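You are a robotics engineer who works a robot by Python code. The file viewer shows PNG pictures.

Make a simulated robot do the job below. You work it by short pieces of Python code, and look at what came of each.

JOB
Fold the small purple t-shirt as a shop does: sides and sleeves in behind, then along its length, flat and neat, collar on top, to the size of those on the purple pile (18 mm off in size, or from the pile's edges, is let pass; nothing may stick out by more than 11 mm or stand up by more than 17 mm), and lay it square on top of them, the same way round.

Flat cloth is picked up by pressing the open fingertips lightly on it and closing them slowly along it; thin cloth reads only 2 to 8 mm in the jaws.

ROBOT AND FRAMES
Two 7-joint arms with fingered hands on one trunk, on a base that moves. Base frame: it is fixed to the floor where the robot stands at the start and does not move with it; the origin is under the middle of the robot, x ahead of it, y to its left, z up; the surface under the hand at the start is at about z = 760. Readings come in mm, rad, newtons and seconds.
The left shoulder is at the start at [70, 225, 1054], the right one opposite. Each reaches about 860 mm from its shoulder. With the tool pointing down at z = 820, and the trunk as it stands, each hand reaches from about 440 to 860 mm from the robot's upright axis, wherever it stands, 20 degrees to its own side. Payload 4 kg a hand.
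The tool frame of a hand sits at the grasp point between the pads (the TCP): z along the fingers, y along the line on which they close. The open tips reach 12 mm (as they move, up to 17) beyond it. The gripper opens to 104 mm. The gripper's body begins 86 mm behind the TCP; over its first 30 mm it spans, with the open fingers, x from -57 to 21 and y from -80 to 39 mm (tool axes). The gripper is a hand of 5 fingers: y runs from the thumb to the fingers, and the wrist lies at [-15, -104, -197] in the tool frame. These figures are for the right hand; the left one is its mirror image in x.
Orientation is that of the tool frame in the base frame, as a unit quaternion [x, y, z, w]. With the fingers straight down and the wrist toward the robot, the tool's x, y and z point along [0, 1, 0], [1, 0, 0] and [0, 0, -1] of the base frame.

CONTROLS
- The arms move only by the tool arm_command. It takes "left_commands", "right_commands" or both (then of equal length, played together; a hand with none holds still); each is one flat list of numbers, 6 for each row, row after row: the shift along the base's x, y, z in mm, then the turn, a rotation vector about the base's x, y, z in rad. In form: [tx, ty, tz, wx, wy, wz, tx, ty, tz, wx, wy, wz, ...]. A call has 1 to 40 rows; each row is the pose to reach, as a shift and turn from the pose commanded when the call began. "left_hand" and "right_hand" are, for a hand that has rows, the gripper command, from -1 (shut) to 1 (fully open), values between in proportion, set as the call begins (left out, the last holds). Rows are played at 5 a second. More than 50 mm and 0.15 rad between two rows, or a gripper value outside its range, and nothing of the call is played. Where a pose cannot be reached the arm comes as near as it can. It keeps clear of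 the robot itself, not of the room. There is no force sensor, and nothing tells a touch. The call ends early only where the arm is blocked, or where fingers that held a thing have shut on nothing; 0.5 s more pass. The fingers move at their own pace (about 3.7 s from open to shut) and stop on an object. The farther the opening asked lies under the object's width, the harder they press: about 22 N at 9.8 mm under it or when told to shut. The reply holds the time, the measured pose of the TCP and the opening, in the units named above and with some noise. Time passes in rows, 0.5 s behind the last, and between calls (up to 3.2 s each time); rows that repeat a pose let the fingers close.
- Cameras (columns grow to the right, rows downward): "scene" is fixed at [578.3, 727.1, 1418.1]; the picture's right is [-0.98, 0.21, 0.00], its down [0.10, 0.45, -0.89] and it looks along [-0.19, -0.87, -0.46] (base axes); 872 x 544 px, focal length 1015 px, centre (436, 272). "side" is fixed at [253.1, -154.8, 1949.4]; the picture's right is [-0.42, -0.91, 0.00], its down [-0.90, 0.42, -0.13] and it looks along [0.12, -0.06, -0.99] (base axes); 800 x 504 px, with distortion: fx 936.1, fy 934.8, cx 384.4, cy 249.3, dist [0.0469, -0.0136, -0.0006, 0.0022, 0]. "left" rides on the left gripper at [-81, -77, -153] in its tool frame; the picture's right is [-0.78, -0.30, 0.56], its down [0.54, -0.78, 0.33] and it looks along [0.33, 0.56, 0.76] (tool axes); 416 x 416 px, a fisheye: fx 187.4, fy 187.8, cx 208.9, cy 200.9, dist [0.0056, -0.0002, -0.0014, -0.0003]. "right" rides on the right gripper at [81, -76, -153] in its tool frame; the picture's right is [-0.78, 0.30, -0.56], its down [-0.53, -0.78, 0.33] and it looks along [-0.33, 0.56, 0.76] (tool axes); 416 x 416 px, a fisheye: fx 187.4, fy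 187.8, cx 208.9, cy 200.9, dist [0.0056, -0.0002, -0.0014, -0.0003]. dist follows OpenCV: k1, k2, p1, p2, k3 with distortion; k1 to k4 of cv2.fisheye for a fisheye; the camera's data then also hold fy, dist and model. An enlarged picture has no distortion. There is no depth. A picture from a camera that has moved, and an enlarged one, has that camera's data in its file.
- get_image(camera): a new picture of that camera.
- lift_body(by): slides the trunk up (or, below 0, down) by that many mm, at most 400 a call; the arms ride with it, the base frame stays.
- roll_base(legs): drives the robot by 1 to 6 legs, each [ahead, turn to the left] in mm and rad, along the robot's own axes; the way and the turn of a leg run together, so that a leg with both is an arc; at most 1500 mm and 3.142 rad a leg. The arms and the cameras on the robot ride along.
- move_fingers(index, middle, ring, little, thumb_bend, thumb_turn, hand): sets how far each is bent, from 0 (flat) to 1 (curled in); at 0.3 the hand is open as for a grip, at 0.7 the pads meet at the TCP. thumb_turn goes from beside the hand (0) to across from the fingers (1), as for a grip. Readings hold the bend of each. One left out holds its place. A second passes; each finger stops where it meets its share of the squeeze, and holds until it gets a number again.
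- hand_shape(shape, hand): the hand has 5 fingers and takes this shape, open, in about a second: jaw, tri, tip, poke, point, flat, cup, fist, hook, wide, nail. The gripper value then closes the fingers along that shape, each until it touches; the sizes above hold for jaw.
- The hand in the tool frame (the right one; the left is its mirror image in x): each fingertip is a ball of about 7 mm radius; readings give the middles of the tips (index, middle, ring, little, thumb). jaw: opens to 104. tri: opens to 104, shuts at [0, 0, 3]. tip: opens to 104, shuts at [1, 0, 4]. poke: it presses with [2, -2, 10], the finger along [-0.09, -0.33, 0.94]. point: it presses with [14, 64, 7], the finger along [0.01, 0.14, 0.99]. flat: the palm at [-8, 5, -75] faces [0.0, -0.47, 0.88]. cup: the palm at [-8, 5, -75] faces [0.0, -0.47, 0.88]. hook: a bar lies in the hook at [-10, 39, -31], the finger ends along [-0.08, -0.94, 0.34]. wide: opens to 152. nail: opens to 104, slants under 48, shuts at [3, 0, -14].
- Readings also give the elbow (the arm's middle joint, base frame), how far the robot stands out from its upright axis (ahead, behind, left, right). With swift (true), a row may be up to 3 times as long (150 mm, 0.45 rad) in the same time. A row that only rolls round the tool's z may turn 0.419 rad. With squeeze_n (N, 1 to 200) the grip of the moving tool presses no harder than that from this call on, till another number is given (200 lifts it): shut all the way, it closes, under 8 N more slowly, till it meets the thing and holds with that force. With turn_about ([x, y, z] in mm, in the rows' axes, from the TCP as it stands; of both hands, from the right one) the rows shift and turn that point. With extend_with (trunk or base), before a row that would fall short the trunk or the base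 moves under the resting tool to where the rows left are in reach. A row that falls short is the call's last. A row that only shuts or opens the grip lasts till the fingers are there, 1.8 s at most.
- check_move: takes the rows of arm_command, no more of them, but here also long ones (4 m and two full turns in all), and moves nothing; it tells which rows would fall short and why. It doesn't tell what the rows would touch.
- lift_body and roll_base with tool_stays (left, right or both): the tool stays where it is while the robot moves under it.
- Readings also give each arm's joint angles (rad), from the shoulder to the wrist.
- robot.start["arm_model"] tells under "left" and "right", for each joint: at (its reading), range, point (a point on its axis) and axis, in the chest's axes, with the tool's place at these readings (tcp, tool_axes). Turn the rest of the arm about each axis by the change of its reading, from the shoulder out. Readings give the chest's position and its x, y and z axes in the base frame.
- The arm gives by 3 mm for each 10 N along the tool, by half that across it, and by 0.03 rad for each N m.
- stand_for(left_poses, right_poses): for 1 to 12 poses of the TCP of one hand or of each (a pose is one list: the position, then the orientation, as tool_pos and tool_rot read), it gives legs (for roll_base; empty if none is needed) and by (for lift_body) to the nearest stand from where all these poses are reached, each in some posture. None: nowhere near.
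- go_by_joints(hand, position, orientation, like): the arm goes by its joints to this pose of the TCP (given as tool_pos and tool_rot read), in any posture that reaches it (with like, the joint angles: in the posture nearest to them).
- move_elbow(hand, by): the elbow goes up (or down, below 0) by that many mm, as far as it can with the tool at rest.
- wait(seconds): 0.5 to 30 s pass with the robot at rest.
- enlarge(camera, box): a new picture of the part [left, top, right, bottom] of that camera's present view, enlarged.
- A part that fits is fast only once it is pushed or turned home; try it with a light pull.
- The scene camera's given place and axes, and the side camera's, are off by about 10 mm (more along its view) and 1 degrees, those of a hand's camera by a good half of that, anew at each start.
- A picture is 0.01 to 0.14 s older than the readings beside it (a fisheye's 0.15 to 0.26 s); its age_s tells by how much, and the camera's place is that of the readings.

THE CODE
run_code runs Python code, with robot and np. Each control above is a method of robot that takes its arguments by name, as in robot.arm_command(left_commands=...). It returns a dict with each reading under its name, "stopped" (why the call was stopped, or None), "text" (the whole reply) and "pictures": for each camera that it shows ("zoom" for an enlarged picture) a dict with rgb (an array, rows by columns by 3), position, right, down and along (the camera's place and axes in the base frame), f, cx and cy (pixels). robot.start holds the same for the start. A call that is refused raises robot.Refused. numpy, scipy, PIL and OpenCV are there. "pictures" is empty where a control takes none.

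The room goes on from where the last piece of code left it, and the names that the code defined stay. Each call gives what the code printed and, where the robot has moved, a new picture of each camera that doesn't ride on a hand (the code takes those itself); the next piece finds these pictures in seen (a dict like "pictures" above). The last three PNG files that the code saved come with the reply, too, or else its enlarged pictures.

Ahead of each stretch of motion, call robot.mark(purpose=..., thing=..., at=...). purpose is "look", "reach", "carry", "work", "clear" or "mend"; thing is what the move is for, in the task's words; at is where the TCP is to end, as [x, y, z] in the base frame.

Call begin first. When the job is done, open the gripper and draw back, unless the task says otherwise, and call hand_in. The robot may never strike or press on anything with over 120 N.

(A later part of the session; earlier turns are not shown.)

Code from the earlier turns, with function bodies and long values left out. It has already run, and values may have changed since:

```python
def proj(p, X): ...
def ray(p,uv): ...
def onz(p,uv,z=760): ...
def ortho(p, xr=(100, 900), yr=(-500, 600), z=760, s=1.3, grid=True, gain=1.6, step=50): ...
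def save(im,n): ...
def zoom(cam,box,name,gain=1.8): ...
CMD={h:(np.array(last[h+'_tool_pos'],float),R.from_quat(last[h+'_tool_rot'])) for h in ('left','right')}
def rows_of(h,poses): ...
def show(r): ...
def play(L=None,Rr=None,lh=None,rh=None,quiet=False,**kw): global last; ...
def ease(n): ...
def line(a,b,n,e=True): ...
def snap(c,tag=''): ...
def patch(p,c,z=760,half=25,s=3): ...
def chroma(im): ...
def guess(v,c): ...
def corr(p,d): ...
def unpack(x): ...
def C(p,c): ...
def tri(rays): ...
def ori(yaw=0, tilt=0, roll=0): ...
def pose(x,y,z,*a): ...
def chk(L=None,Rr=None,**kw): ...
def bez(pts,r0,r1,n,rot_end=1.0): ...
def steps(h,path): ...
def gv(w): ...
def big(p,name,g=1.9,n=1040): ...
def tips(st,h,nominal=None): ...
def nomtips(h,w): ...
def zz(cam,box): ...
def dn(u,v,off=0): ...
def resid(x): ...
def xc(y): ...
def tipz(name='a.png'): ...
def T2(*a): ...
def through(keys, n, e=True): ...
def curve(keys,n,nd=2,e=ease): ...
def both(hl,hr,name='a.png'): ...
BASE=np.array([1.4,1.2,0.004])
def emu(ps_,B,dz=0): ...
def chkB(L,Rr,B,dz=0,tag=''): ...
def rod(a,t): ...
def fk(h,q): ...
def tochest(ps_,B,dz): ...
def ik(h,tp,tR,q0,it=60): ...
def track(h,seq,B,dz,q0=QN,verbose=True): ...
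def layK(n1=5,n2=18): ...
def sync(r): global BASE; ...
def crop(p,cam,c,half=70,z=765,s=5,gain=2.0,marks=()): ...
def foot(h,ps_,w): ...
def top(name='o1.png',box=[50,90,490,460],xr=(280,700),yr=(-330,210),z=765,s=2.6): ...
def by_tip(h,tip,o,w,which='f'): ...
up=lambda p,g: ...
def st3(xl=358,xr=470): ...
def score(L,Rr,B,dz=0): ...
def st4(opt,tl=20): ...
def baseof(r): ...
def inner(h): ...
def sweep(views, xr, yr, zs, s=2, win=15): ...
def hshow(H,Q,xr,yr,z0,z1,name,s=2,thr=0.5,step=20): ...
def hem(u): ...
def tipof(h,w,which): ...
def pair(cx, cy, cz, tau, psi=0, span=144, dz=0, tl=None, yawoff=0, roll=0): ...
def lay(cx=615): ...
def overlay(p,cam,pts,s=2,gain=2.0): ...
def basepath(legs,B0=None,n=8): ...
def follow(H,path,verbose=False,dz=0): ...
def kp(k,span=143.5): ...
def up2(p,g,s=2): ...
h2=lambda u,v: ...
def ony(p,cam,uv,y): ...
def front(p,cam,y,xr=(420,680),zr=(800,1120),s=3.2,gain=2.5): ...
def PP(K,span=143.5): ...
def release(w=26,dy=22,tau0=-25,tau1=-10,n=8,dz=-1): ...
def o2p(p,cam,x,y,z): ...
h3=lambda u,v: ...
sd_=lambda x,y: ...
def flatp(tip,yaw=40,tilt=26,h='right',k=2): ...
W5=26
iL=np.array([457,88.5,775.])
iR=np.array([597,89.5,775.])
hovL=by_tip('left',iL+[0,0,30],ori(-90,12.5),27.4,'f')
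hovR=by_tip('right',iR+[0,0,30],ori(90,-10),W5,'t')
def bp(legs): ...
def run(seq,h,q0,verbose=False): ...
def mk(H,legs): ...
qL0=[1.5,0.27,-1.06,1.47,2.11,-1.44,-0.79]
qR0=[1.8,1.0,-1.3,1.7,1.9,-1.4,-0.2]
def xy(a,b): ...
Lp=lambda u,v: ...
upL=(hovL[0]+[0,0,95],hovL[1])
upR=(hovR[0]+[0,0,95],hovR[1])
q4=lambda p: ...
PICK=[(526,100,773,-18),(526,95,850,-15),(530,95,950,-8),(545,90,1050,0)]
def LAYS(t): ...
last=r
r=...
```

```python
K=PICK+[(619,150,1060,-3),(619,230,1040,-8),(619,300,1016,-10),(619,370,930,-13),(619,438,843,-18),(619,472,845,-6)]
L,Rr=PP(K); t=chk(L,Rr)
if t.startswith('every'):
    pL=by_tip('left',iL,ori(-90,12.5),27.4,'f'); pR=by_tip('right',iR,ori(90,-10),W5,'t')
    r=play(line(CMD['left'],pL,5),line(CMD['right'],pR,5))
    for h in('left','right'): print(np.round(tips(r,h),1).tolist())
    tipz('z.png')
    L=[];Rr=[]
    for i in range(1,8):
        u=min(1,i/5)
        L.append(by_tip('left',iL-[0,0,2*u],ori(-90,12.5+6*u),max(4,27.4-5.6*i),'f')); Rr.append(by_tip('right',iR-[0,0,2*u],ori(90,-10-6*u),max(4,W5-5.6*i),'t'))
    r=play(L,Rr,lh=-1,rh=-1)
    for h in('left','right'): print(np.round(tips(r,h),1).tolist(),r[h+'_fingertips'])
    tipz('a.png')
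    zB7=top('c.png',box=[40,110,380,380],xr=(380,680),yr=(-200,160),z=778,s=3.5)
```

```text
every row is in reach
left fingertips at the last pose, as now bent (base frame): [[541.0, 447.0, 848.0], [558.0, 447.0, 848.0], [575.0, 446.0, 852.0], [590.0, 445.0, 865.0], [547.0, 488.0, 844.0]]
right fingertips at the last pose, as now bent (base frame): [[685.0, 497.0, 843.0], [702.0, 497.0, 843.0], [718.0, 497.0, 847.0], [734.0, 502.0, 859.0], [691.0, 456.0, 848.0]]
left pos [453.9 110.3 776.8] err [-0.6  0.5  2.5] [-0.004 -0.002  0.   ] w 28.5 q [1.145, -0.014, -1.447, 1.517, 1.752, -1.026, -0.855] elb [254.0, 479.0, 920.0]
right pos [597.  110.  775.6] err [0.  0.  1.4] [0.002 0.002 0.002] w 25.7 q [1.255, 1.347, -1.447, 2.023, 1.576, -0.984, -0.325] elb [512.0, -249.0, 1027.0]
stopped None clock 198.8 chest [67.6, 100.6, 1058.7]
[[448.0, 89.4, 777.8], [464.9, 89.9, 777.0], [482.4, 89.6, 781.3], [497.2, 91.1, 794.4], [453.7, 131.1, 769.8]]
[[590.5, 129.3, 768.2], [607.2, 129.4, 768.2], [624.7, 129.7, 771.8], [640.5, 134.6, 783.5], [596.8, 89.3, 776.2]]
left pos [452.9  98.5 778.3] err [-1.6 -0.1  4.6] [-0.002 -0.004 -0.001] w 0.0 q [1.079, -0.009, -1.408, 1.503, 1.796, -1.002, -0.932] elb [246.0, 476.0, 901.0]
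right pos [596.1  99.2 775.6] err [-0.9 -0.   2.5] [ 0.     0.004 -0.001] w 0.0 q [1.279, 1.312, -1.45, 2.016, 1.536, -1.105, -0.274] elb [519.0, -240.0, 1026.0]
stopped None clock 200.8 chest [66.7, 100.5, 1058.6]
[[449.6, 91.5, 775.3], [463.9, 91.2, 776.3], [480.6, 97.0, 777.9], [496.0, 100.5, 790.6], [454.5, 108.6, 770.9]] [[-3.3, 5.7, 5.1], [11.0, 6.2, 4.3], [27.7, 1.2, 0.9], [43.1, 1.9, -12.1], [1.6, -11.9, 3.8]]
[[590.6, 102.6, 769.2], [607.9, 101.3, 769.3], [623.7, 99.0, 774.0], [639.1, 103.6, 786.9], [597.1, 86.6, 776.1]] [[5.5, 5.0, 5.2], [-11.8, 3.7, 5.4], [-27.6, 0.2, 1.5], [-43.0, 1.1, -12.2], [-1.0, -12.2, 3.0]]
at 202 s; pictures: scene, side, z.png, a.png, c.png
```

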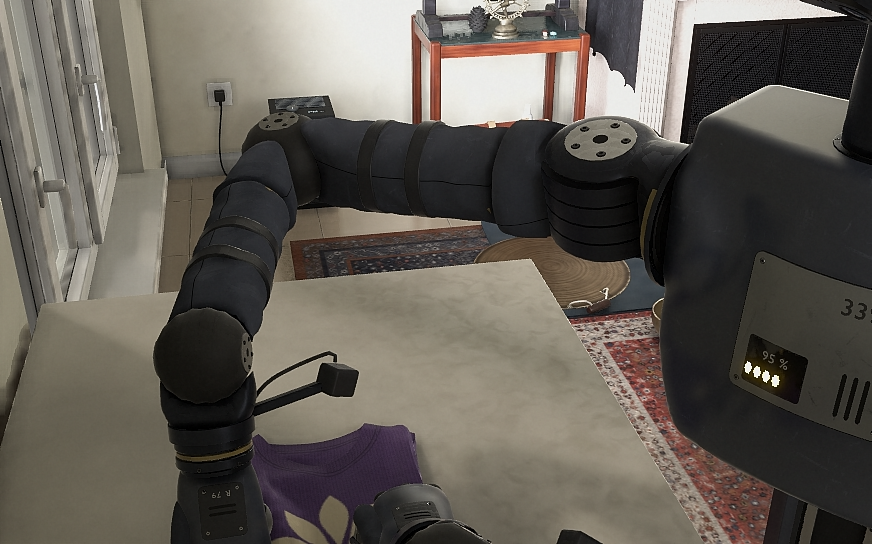

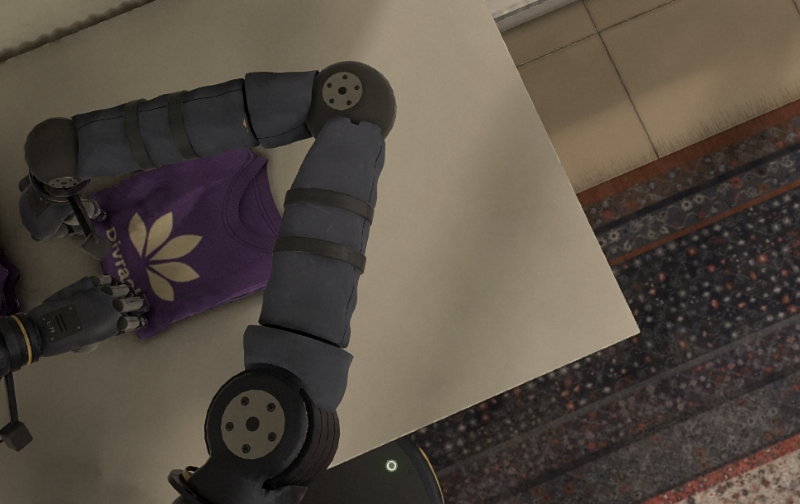

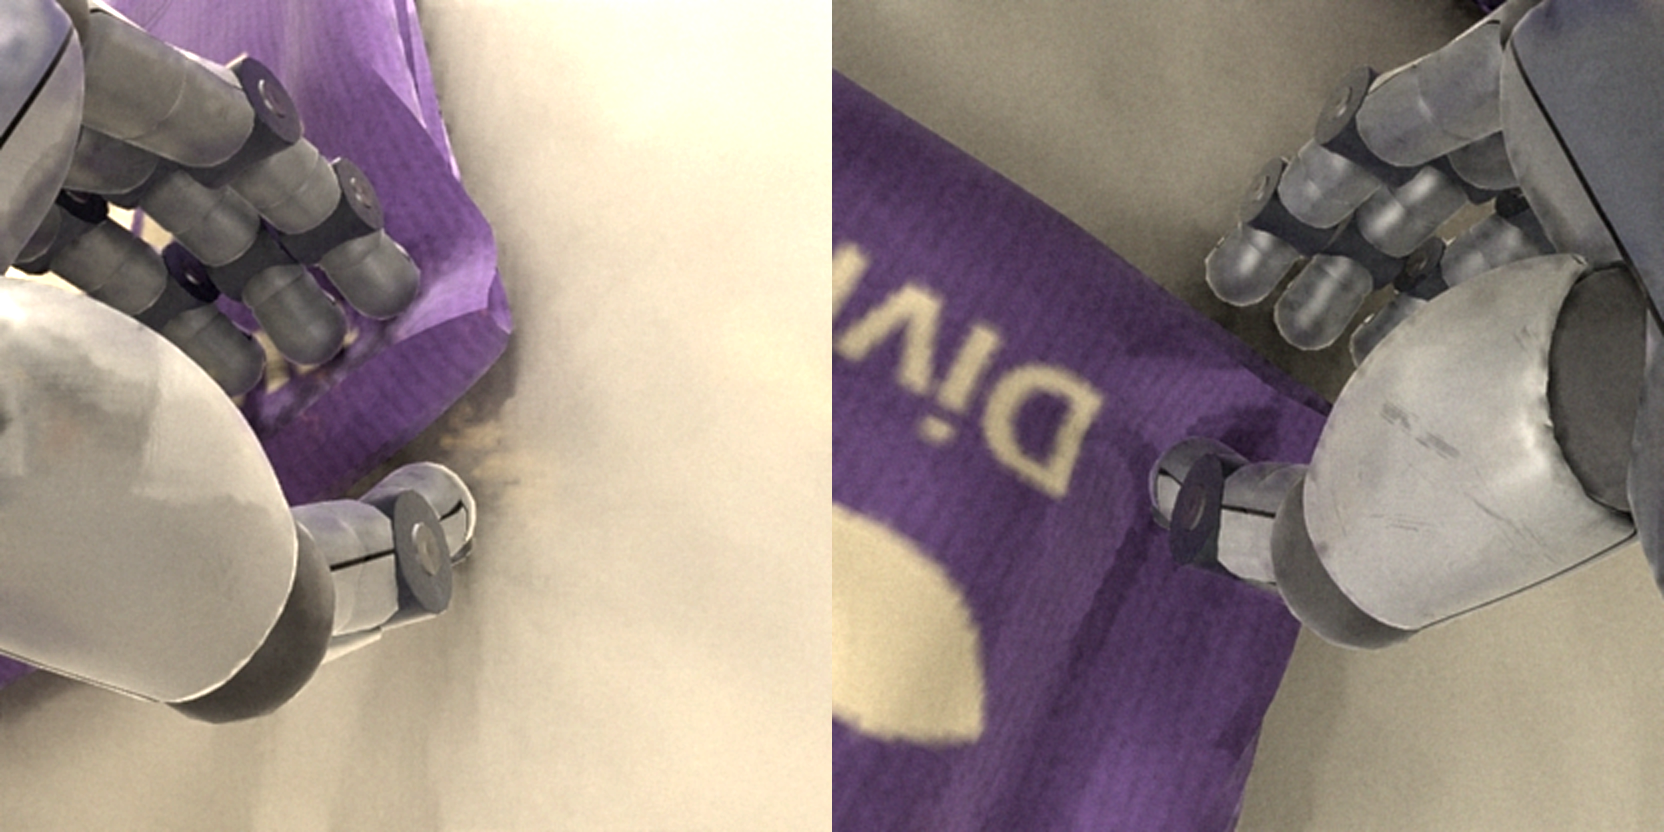

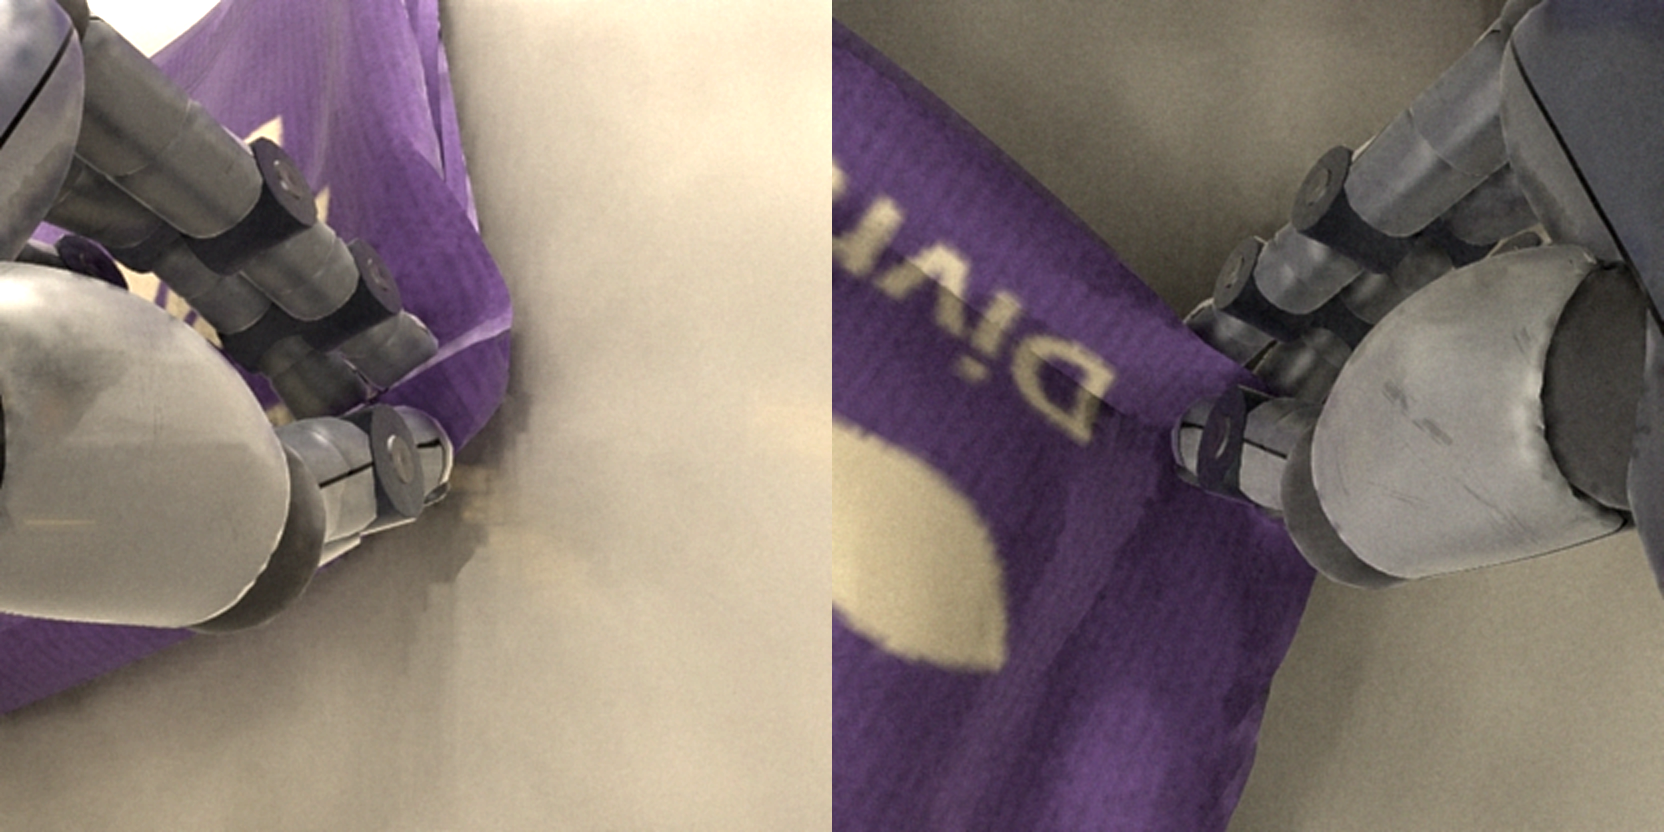

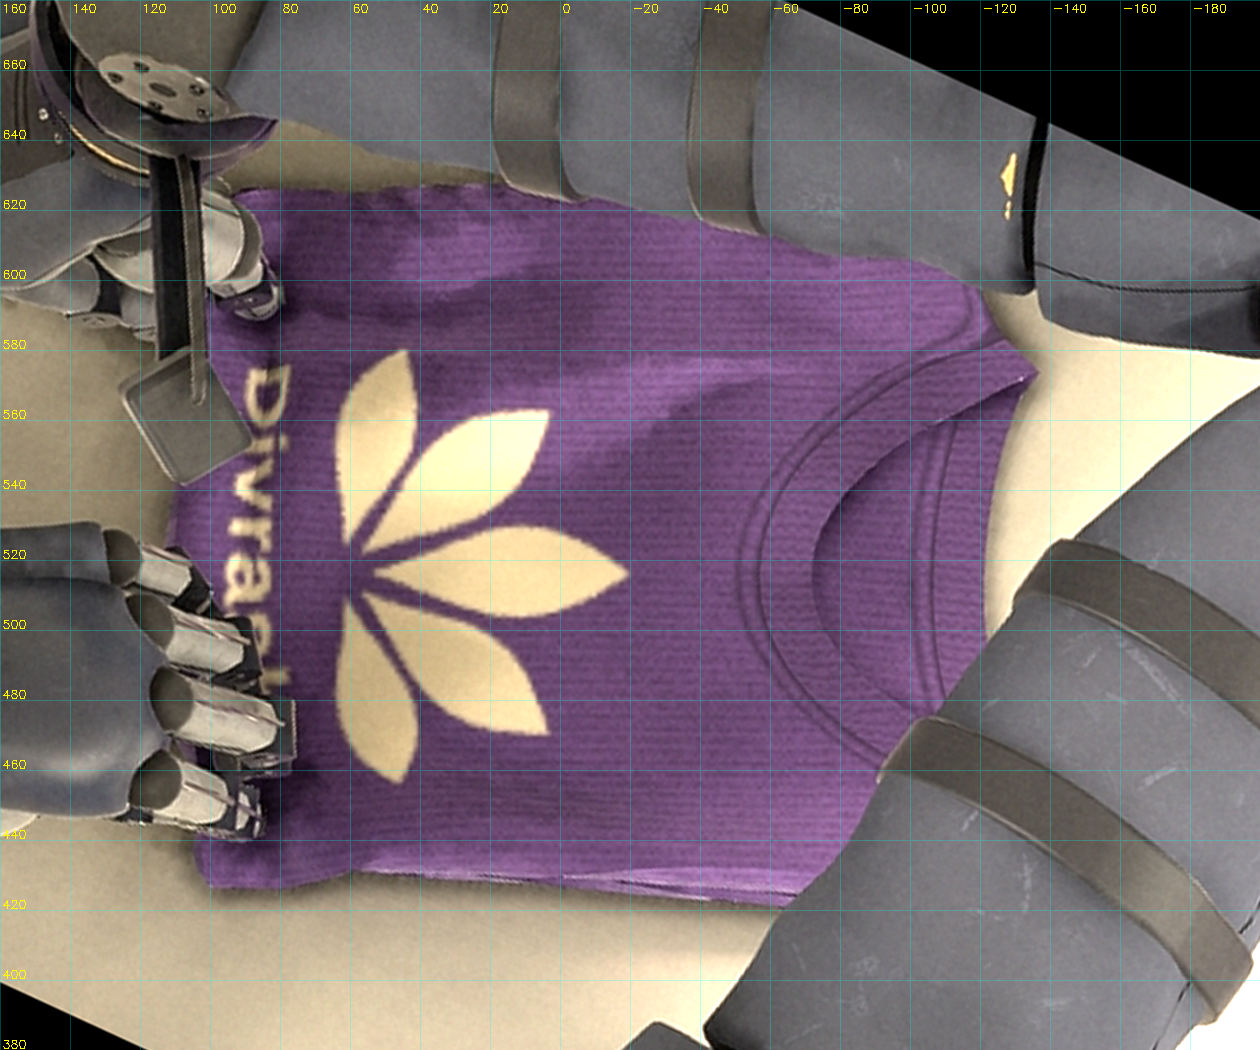

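```python
OL=np.array([0,-3.,4.]); OR=np.array([0,-4.,4.])
cl=CMD['left'][0]+CMD['left'][1].apply(OL); cr=CMD['right'][0]+CMD['right'][1].apply(OR); c0=(cl+cr)/2
psi0=np.degrees(np.arctan2(*(cr-cl)[[1,0]])); print(cl,cr,psi0,np.linalg.norm(cr-cl))
SP=143.0
KEYS=[(c0[0],c0[1],c0[2],-16,-18.5,psi0,cr[2]-cl[2],-psi0),(c0[0],c0[1]-3,795,-17,-19,psi0,0,-psi0),(526,82,842,-17,-18,psi0*0.8,0,-psi0*0.8)]
P=[kp(k,SP) for k in curve(KEYS,7,nd=3)]; L=[p[0] for p in P]; Rr=[p[1] for p in P]
print(kp(KEYS[0],SP)[0][0],CMD['left'][0],steps('left',L),steps('right',Rr)); t=chk(L,Rr)
if t.startswith('every'):
    robot.mark(purpose='carry',thing='the folded purple t-shirt, onto the purple pile',at=[691,442,845])
    r=play(L,Rr)
    for h in('left','right'): print(r[h+'_fingertips'])
    hl=snap('left','lift5'); hr=snap('right','lift5'); both(hl,hr,'b.png'); tipz('a.png');
```

```text
[454.5        100.13265049 769.00232036] [597.          94.26392216 770.38560798] -2.3583399882754037 142.62750596174902
[454.3105595   98.56470008 773.74752895] [454.5         98.55689815 773.74752895] (np.float64(13.5), 0.006) (np.float64(13.5), 0.008)
every row is in reach
left fingertips at the last pose, as now bent (base frame): [[447.0, 76.0, 844.0], [465.0, 76.0, 845.0], [482.0, 82.0, 846.0], [497.0, 85.0, 859.0], [454.0, 91.0, 840.0]]
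right fingertips at the last pose, as now bent (base frame): [[592.0, 89.0, 839.0], [609.0, 87.0, 839.0], [625.0, 84.0, 844.0], [640.0, 89.0, 856.0], [598.0, 72.0, 845.0]]
left pos [453.6  82.9 847.2] err [-0.9  0.2  0.5] [ 0.001 -0.002 -0.002] w 0.0 q [1.283, -0.04, -1.442, 1.557, 1.911, -0.951, -0.801] elb [271.0, 481.0, 963.0]
right pos [596.8  84.3 845.6] err [-0.7 -0.3  0.9] [-0.    -0.002  0.   ] w 0.0 q [1.393, 1.361, -1.351, 2.054, 1.651, -1.292, -0.276] elb [511.0, -251.0, 1042.0]
stopped None clock 204.7 chest [68.1, 100.5, 1058.5]
[[-7.1, 6.2, 5.1], [10.0, 5.6, 4.2], [27.7, 1.2, 0.9], [43.1, 1.9, -12.1], [-0.2, -10.3, 4.1]]
[[5.6, 5.8, 4.5], [-11.6, 5.3, 5.2], [-27.6, 0.2, 1.5], [-43.0, 1.1, -12.2], [-2.0, -10.3, 4.4]]
at 207 s; pictures: scene, side, b.png, a.png
```

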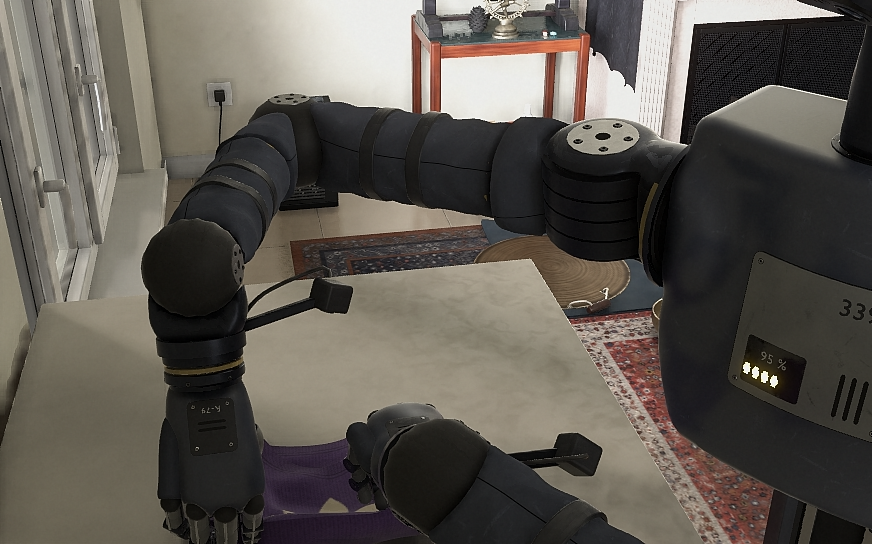

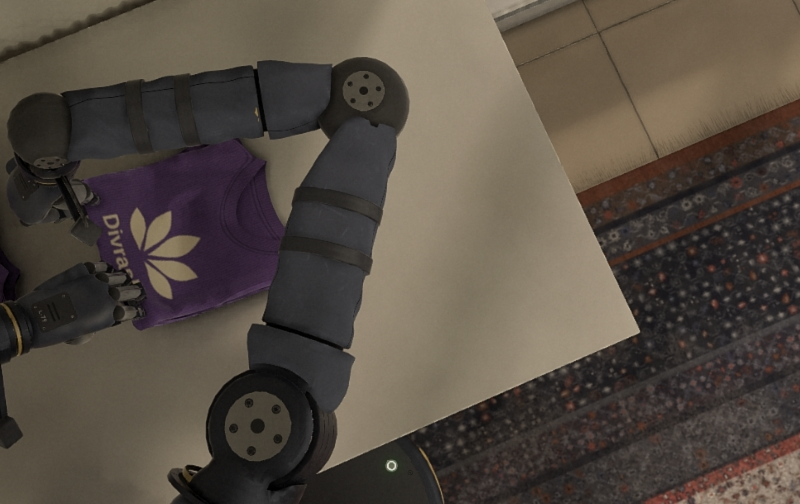

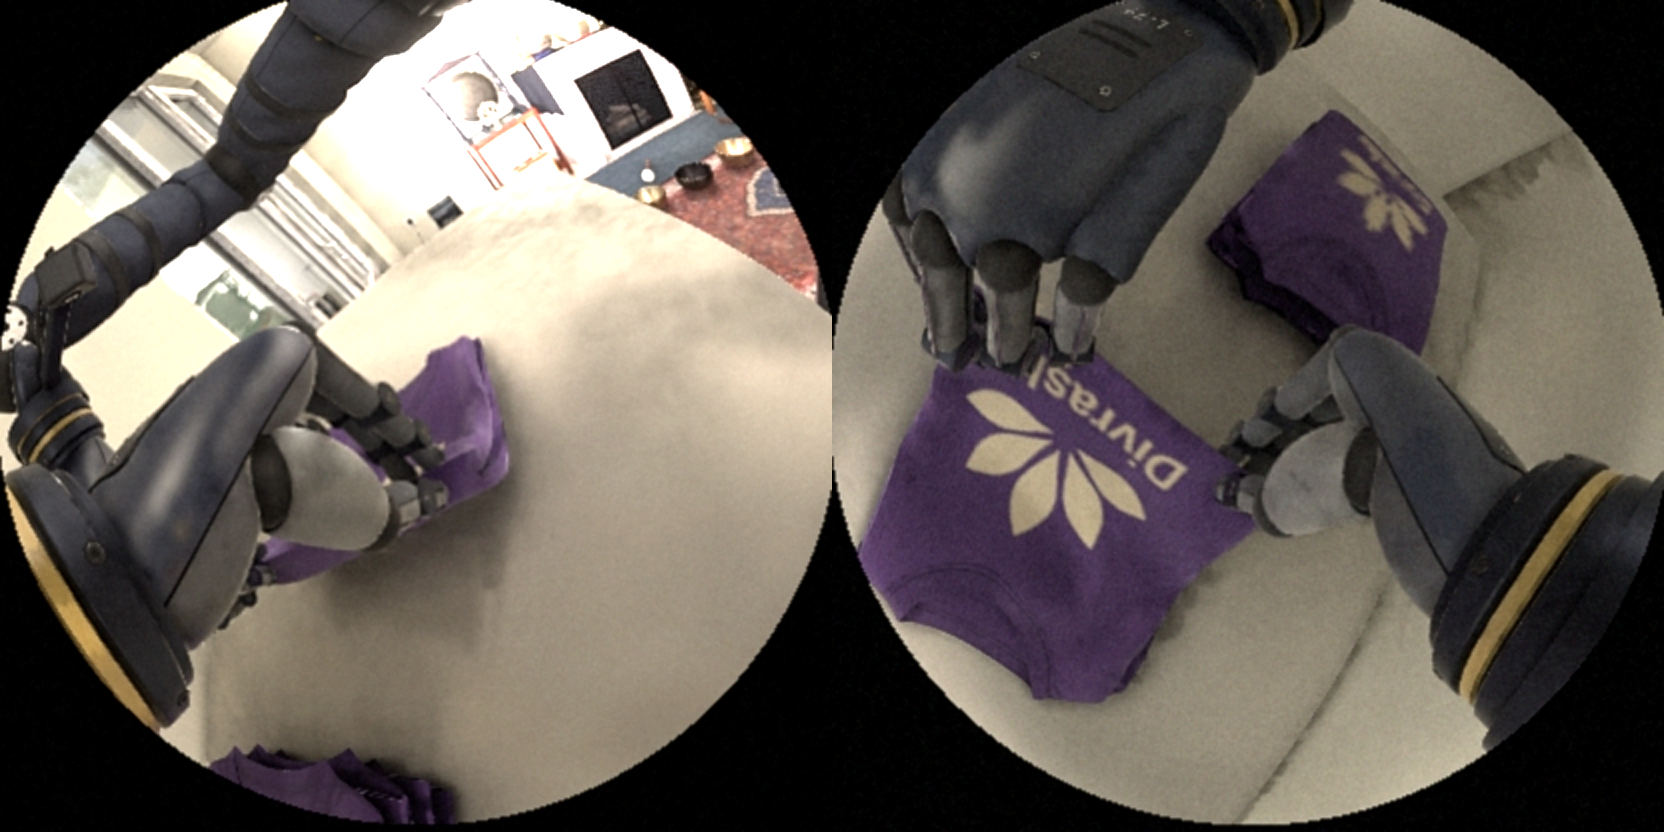

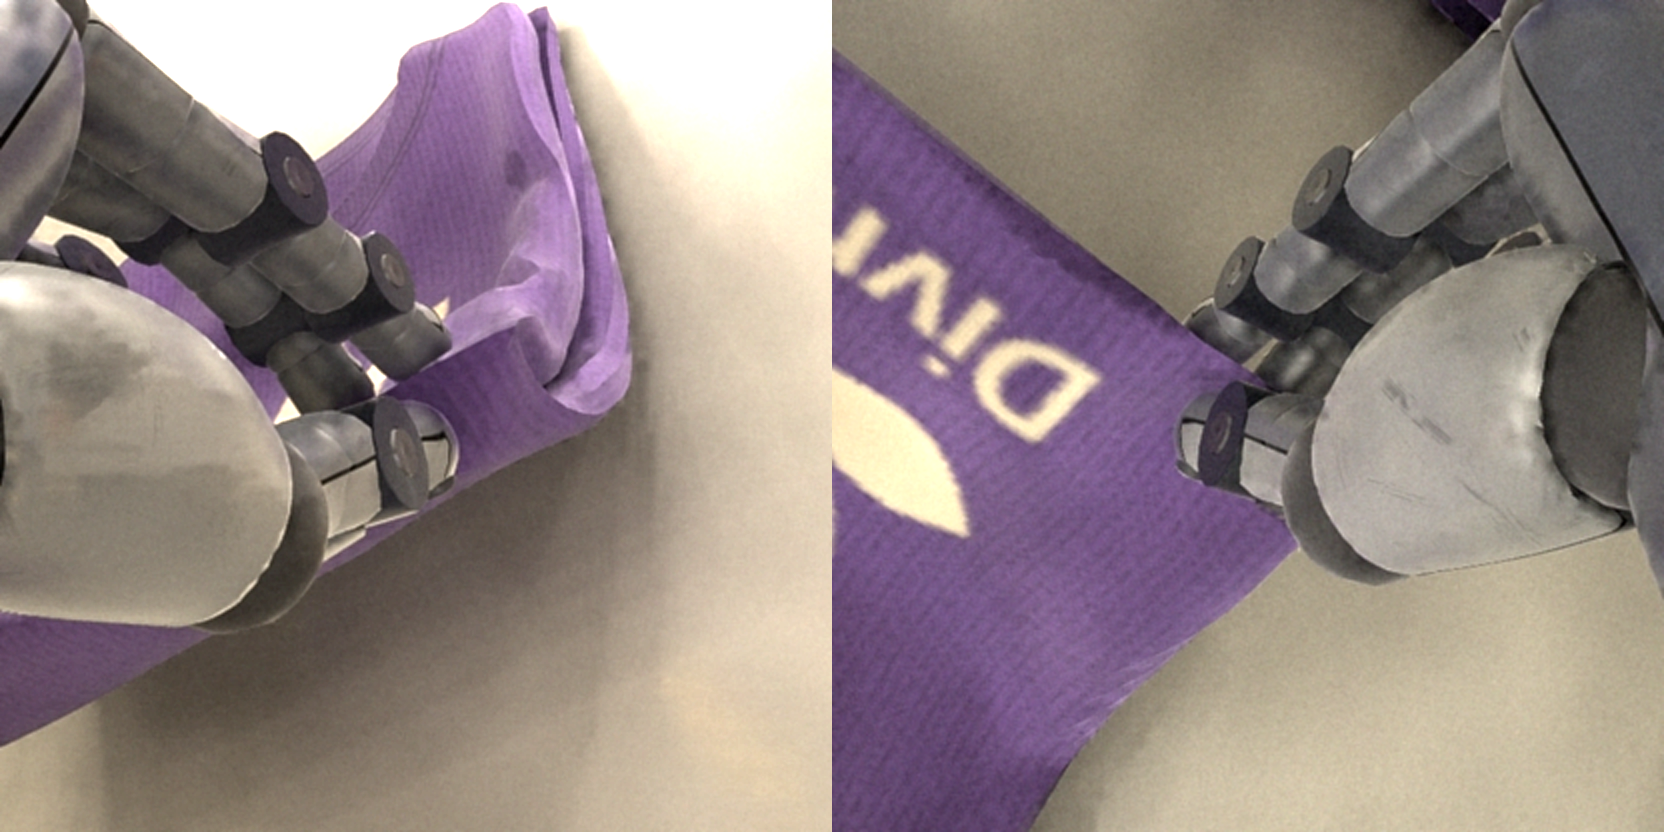

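```python
OL=np.array([0,-2.2,4.]); OR=np.array([0,-2.4,4.])
cl=CMD['left'][0]+CMD['left'][1].apply(OL); cr=CMD['right'][0]+CMD['right'][1].apply(OR); c0=(cl+cr)/2
psi0=np.degrees(np.arctan2(*(cr-cl)[[1,0]]))
for hx,hy in ((560,66),(550,75),(545,85)):
    KEYS=[(c0[0],c0[1],c0[2],-17,-18,psi0,0,-psi0),(527,66,930,-11,-11,psi0*.5,0,-psi0*.5),(532,hy-6,1015,-4,-4,0,0,0),(hx,hy,1082,0,0,0,0,0)]
    P=[kp(k,SP) for k in curve(KEYS,14,nd=3)]; L=[p[0] for p in P]; Rr=[p[1] for p in P]
    m=run([(p,tuple(BASE)) for p in P],'left',last['left_joint angles']); print(hx,hy,m,steps('left',L))
    t=chk(L,Rr)
    if t.startswith('every') and m[0]!='fail' and m[0]>0.03: break
if t.startswith('every'):
    r=play(L,Rr)
    for h in('left','right'): print(r[h+'_fingertips'])
    hl=snap('left','hang5'); hr=snap('right','hang5'); both(hl,hr,'b.png')
    zs5=zz('scene',[100,200,440,544]); save(up2(zs5,2.6),'a.png')
    zd5=zz('side',[0,70,230,320]); save(up2(zd5,2.2),'c.png')
```

```text
560 66 (0.06, (13, 2)) (np.float64(22.9), 0.034)
left hand would fall short: row 14 (row 14: the arm would meet the robot's body; short by 4.0 mm and 0.0 rad; the last pose is in reach with the trunk moved by 50.0 mm; with extend_with the robot looks for a place from which the rows are in reach)
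left fingertips at the last pose, as now bent (base frame): [[481.0, 58.0, 1081.0], [498.0, 58.0, 1082.0], [516.0, 63.0, 1085.0], [531.0, 62.0, 1098.0], [488.0, 74.0, 1082.0]]
right fingertips at the last pose, as now bent (base frame): [[626.0, 74.0, 1082.0], [643.0, 73.0, 1082.0], [659.0, 68.0, 1086.0], [674.0, 69.0, 1099.0], [632.0, 57.0, 1083.0]]
550 75 (0.1, (13, 2)) (np.float64(22.4), 0.034)
every row is in reach
left fingertips at the last pose, as now bent (base frame): [[471.0, 67.0, 1081.0], [488.0, 67.0, 1082.0], [506.0, 72.0, 1085.0], [521.0, 71.0, 1098.0], [478.0, 83.0, 1082.0]]
right fingertips at the last pose, as now bent (base frame): [[616.0, 83.0, 1082.0], [633.0, 82.0, 1082.0], [649.0, 77.0, 1086.0], [664.0, 78.0, 1099.0], [622.0, 66.0, 1083.0]]
left pos [ 478.1   73.  1086.2] err [-0.4  0.2  0.2] [-0.006 -0.004 -0.002] w 0.0 q [2.089, -0.274, -1.447, 1.11, 2.47, -1.272, -0.757] elb [277.0, 393.0, 1210.0]
right pos [ 621.2   77.3 1086.1] err [-0.3 -0.1  0.1] [ 0.002 -0.    -0.002] w 0.0 q [1.785, 1.304, -1.091, 1.747, 2.033, -1.627, -0.33] elb [518.0, -240.0, 1085.0]
stopped None clock 214.1 chest [68.4, 100.4, 1058.3]
[[-7.1, 6.2, 5.1], [10.0, 5.6, 4.2], [28.1, 1.1, -0.2], [43.1, 1.9, -12.1], [-0.2, -10.3, 4.1]]
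[[5.6, 5.8, 4.5], [-10.2, 6.4, 4.9], [-27.6, 0.2, 1.5], [-43.0, 1.1, -12.2], [-2.0, -10.3, 4.4]]
at 215 s; pictures: scene, side, b.png, a.png, c.png
```

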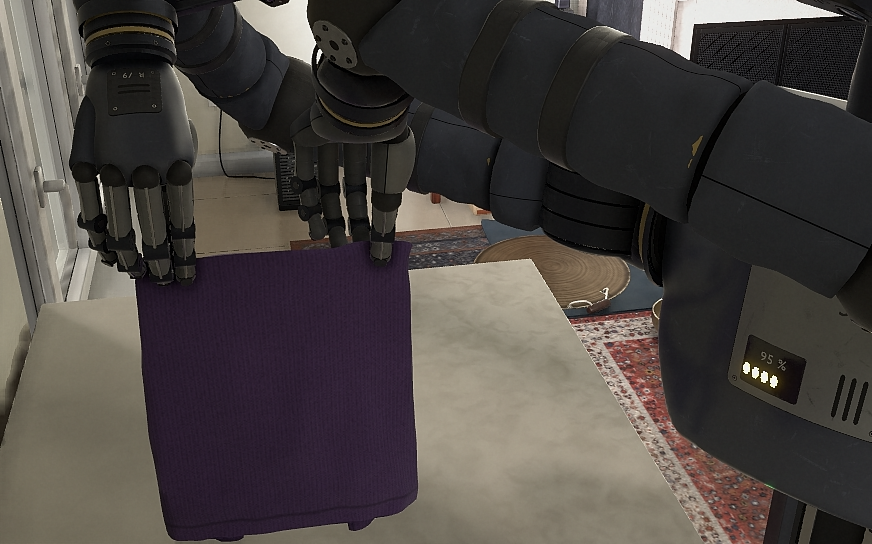

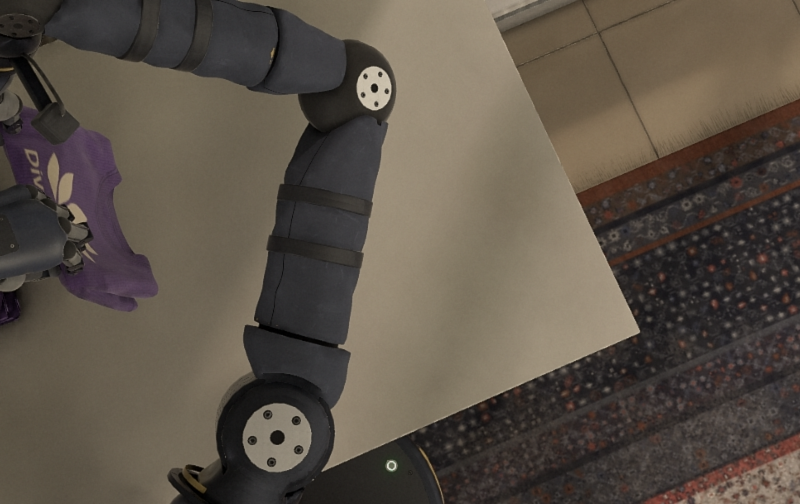

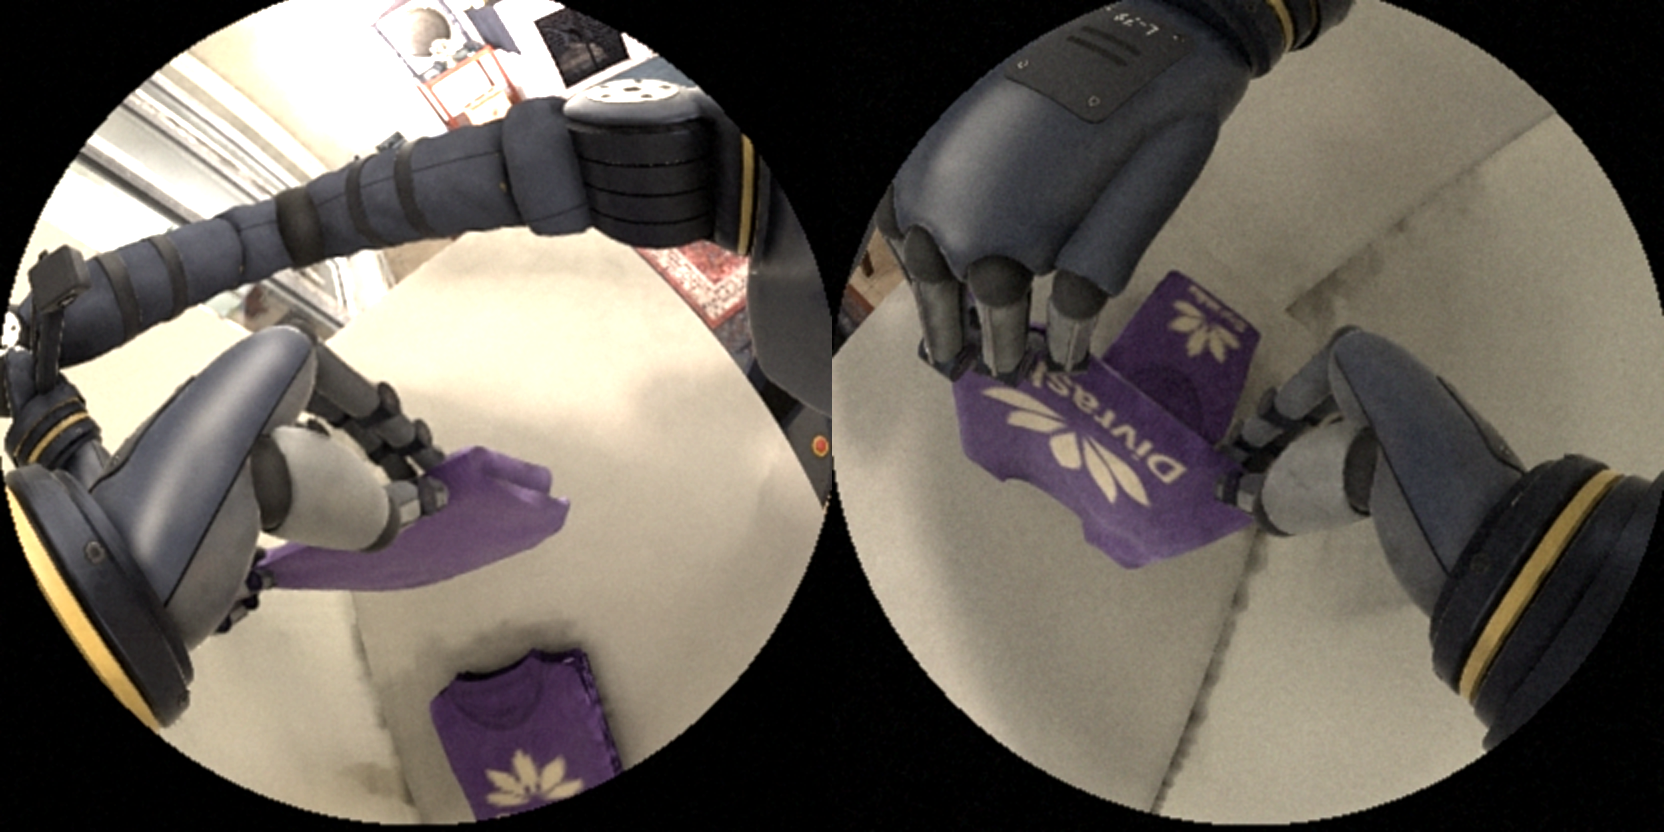

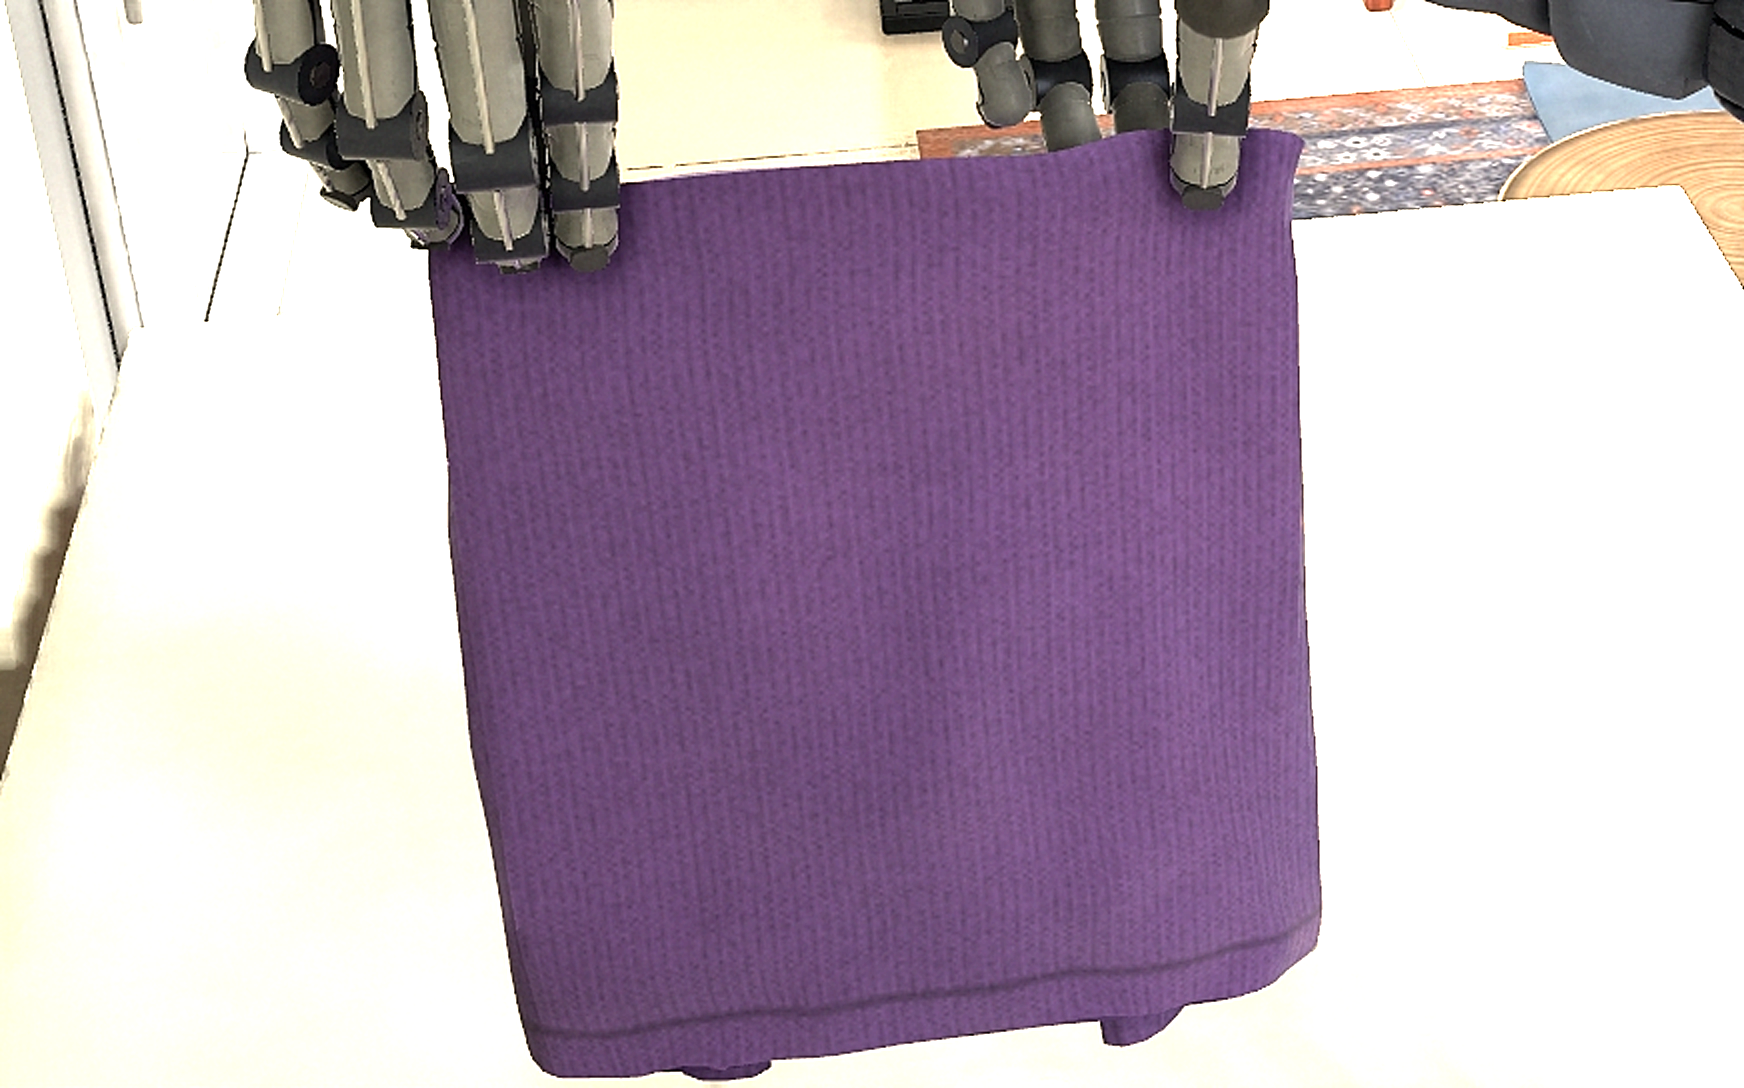

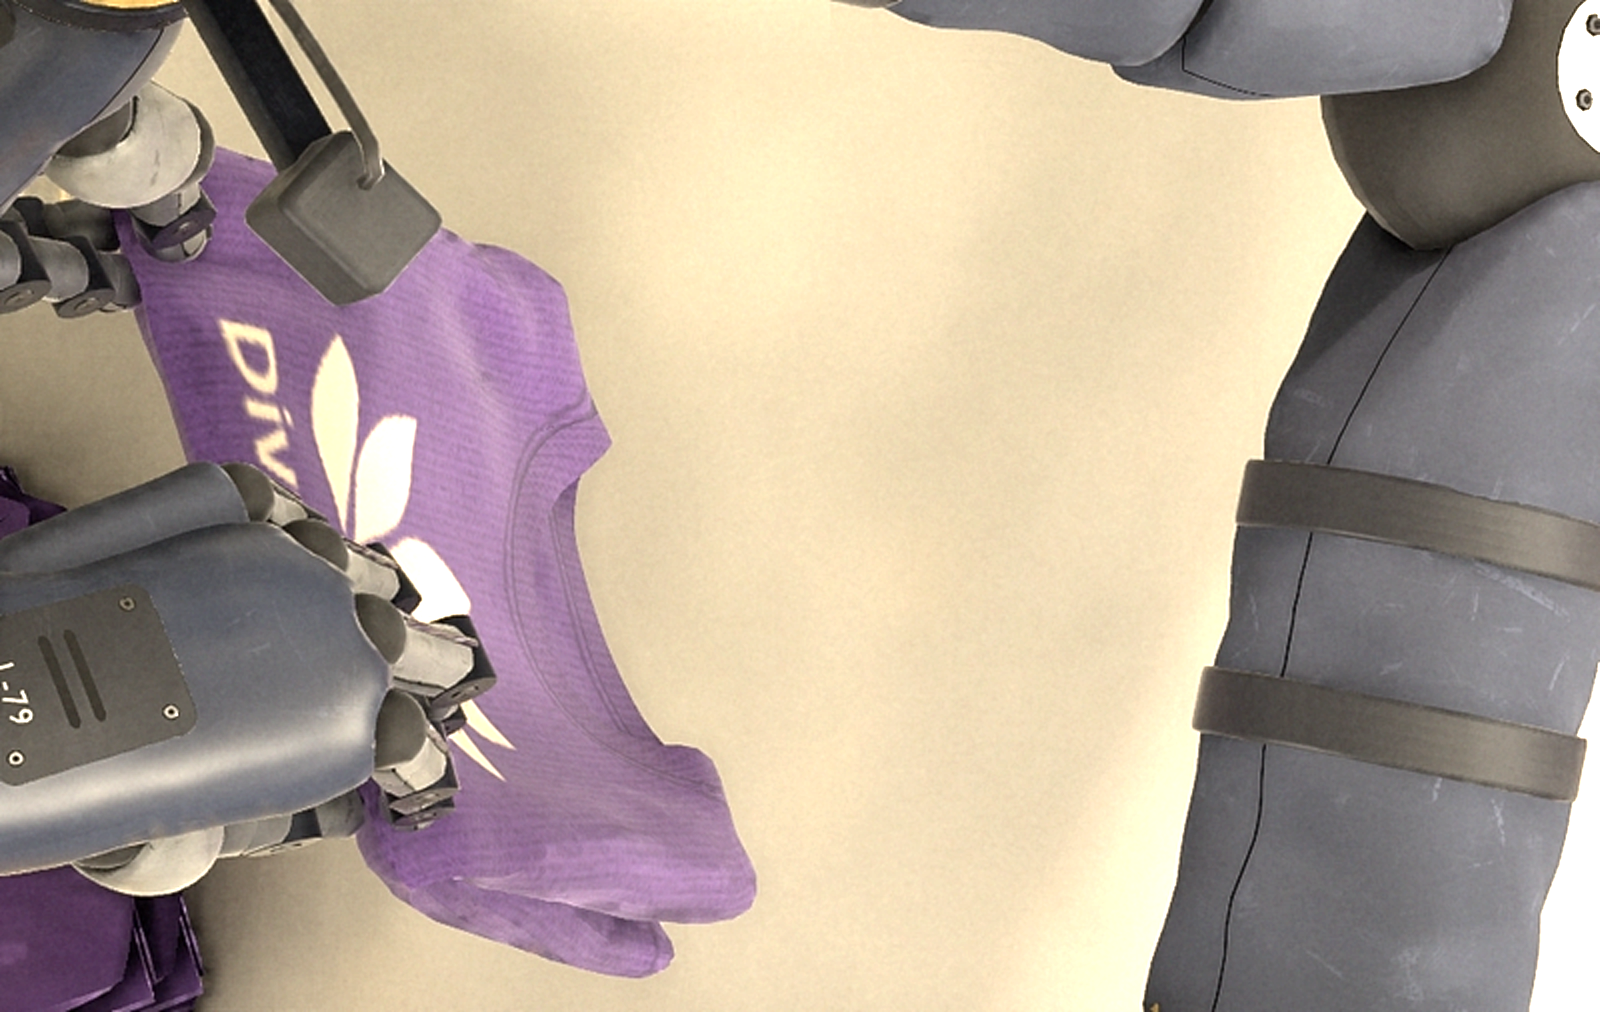

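```python
zr5=zz('right',[60,130,240,310]); zl5=zz('left',[205,200,305,300])
save(np.hstack([up2(zl5,1.7),up2(zr5,2.2)]),'a.png')
save(front(zs5,'scene',78,xr=(420,690),zr=(810,1120),gain=2.5),'b.png')
for n,uv,y in [('top near',(1300,140),75),('top mid',(850,165),75),('top far',(620,184),75),('near hi',(1295,300),80),('near mid',(1305,650),80),('far hi',(437,340),80),('far mid',(463,680),80),('hem mid',(900,1045),80),('hem near',(1318,945),75),('hem far',(545,1076),75)]:
    print(n,ony(zs5,'scene',h2(*uv),y))
print('near hem',T2((zs5,'scene',h2(1318,945)),(zd5,'side',h2(672,958)),(hl,'left',h2(569,500))))
print('near shoulder',T2((zd5,'side',h2(753,895)),(hl,'left',h2(549,470))))
print('D base',T2((zd5,'side',h2(220,321)),(hr,'right',h2(1185-832,468))))
print('leaf1',T2((zd5,'side',h2(337,335)),(hr,'right',h2(1147-832,505))))
print('leaf2',T2((zd5,'side',h2(416,417)),(hr,'right',h2(1114-832,504))))
```

```text
top near [ 454.5   75.  1081.7]
top mid [ 557.8   75.  1086.6]
top far [ 608.5   75.  1087.5]
near hi [ 457.1   80.  1042.1]
near mid [455.7  80.  940.9]
far hi [ 651.9   80.  1055.8]
far mid [658.1  80.  964. ]
hem mid [564.5  80.  832.3]
hem near [452.   75.  840.5]
hem far [654.4  75.  835.4]
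near hem (array([454.20257304,  73.36120471, 842.83529731]), [3.5, 3.5, 5.1])
near shoulder (array([454.66823068,  40.44991849, 882.43362746]), [1.0, 1.0])
D base (array([ 601.06501814,   69.12134757, 1069.45527242]), [0.5, 0.5])
leaf1 (array([ 599.85708745,   51.87064213, 1033.42394699]), [1.3, 1.3])
leaf2 (array([591.16243581,  53.56329618, 979.81886233]), [0.9, 0.9])
at 215 s; pictures: a.png, b.png
```

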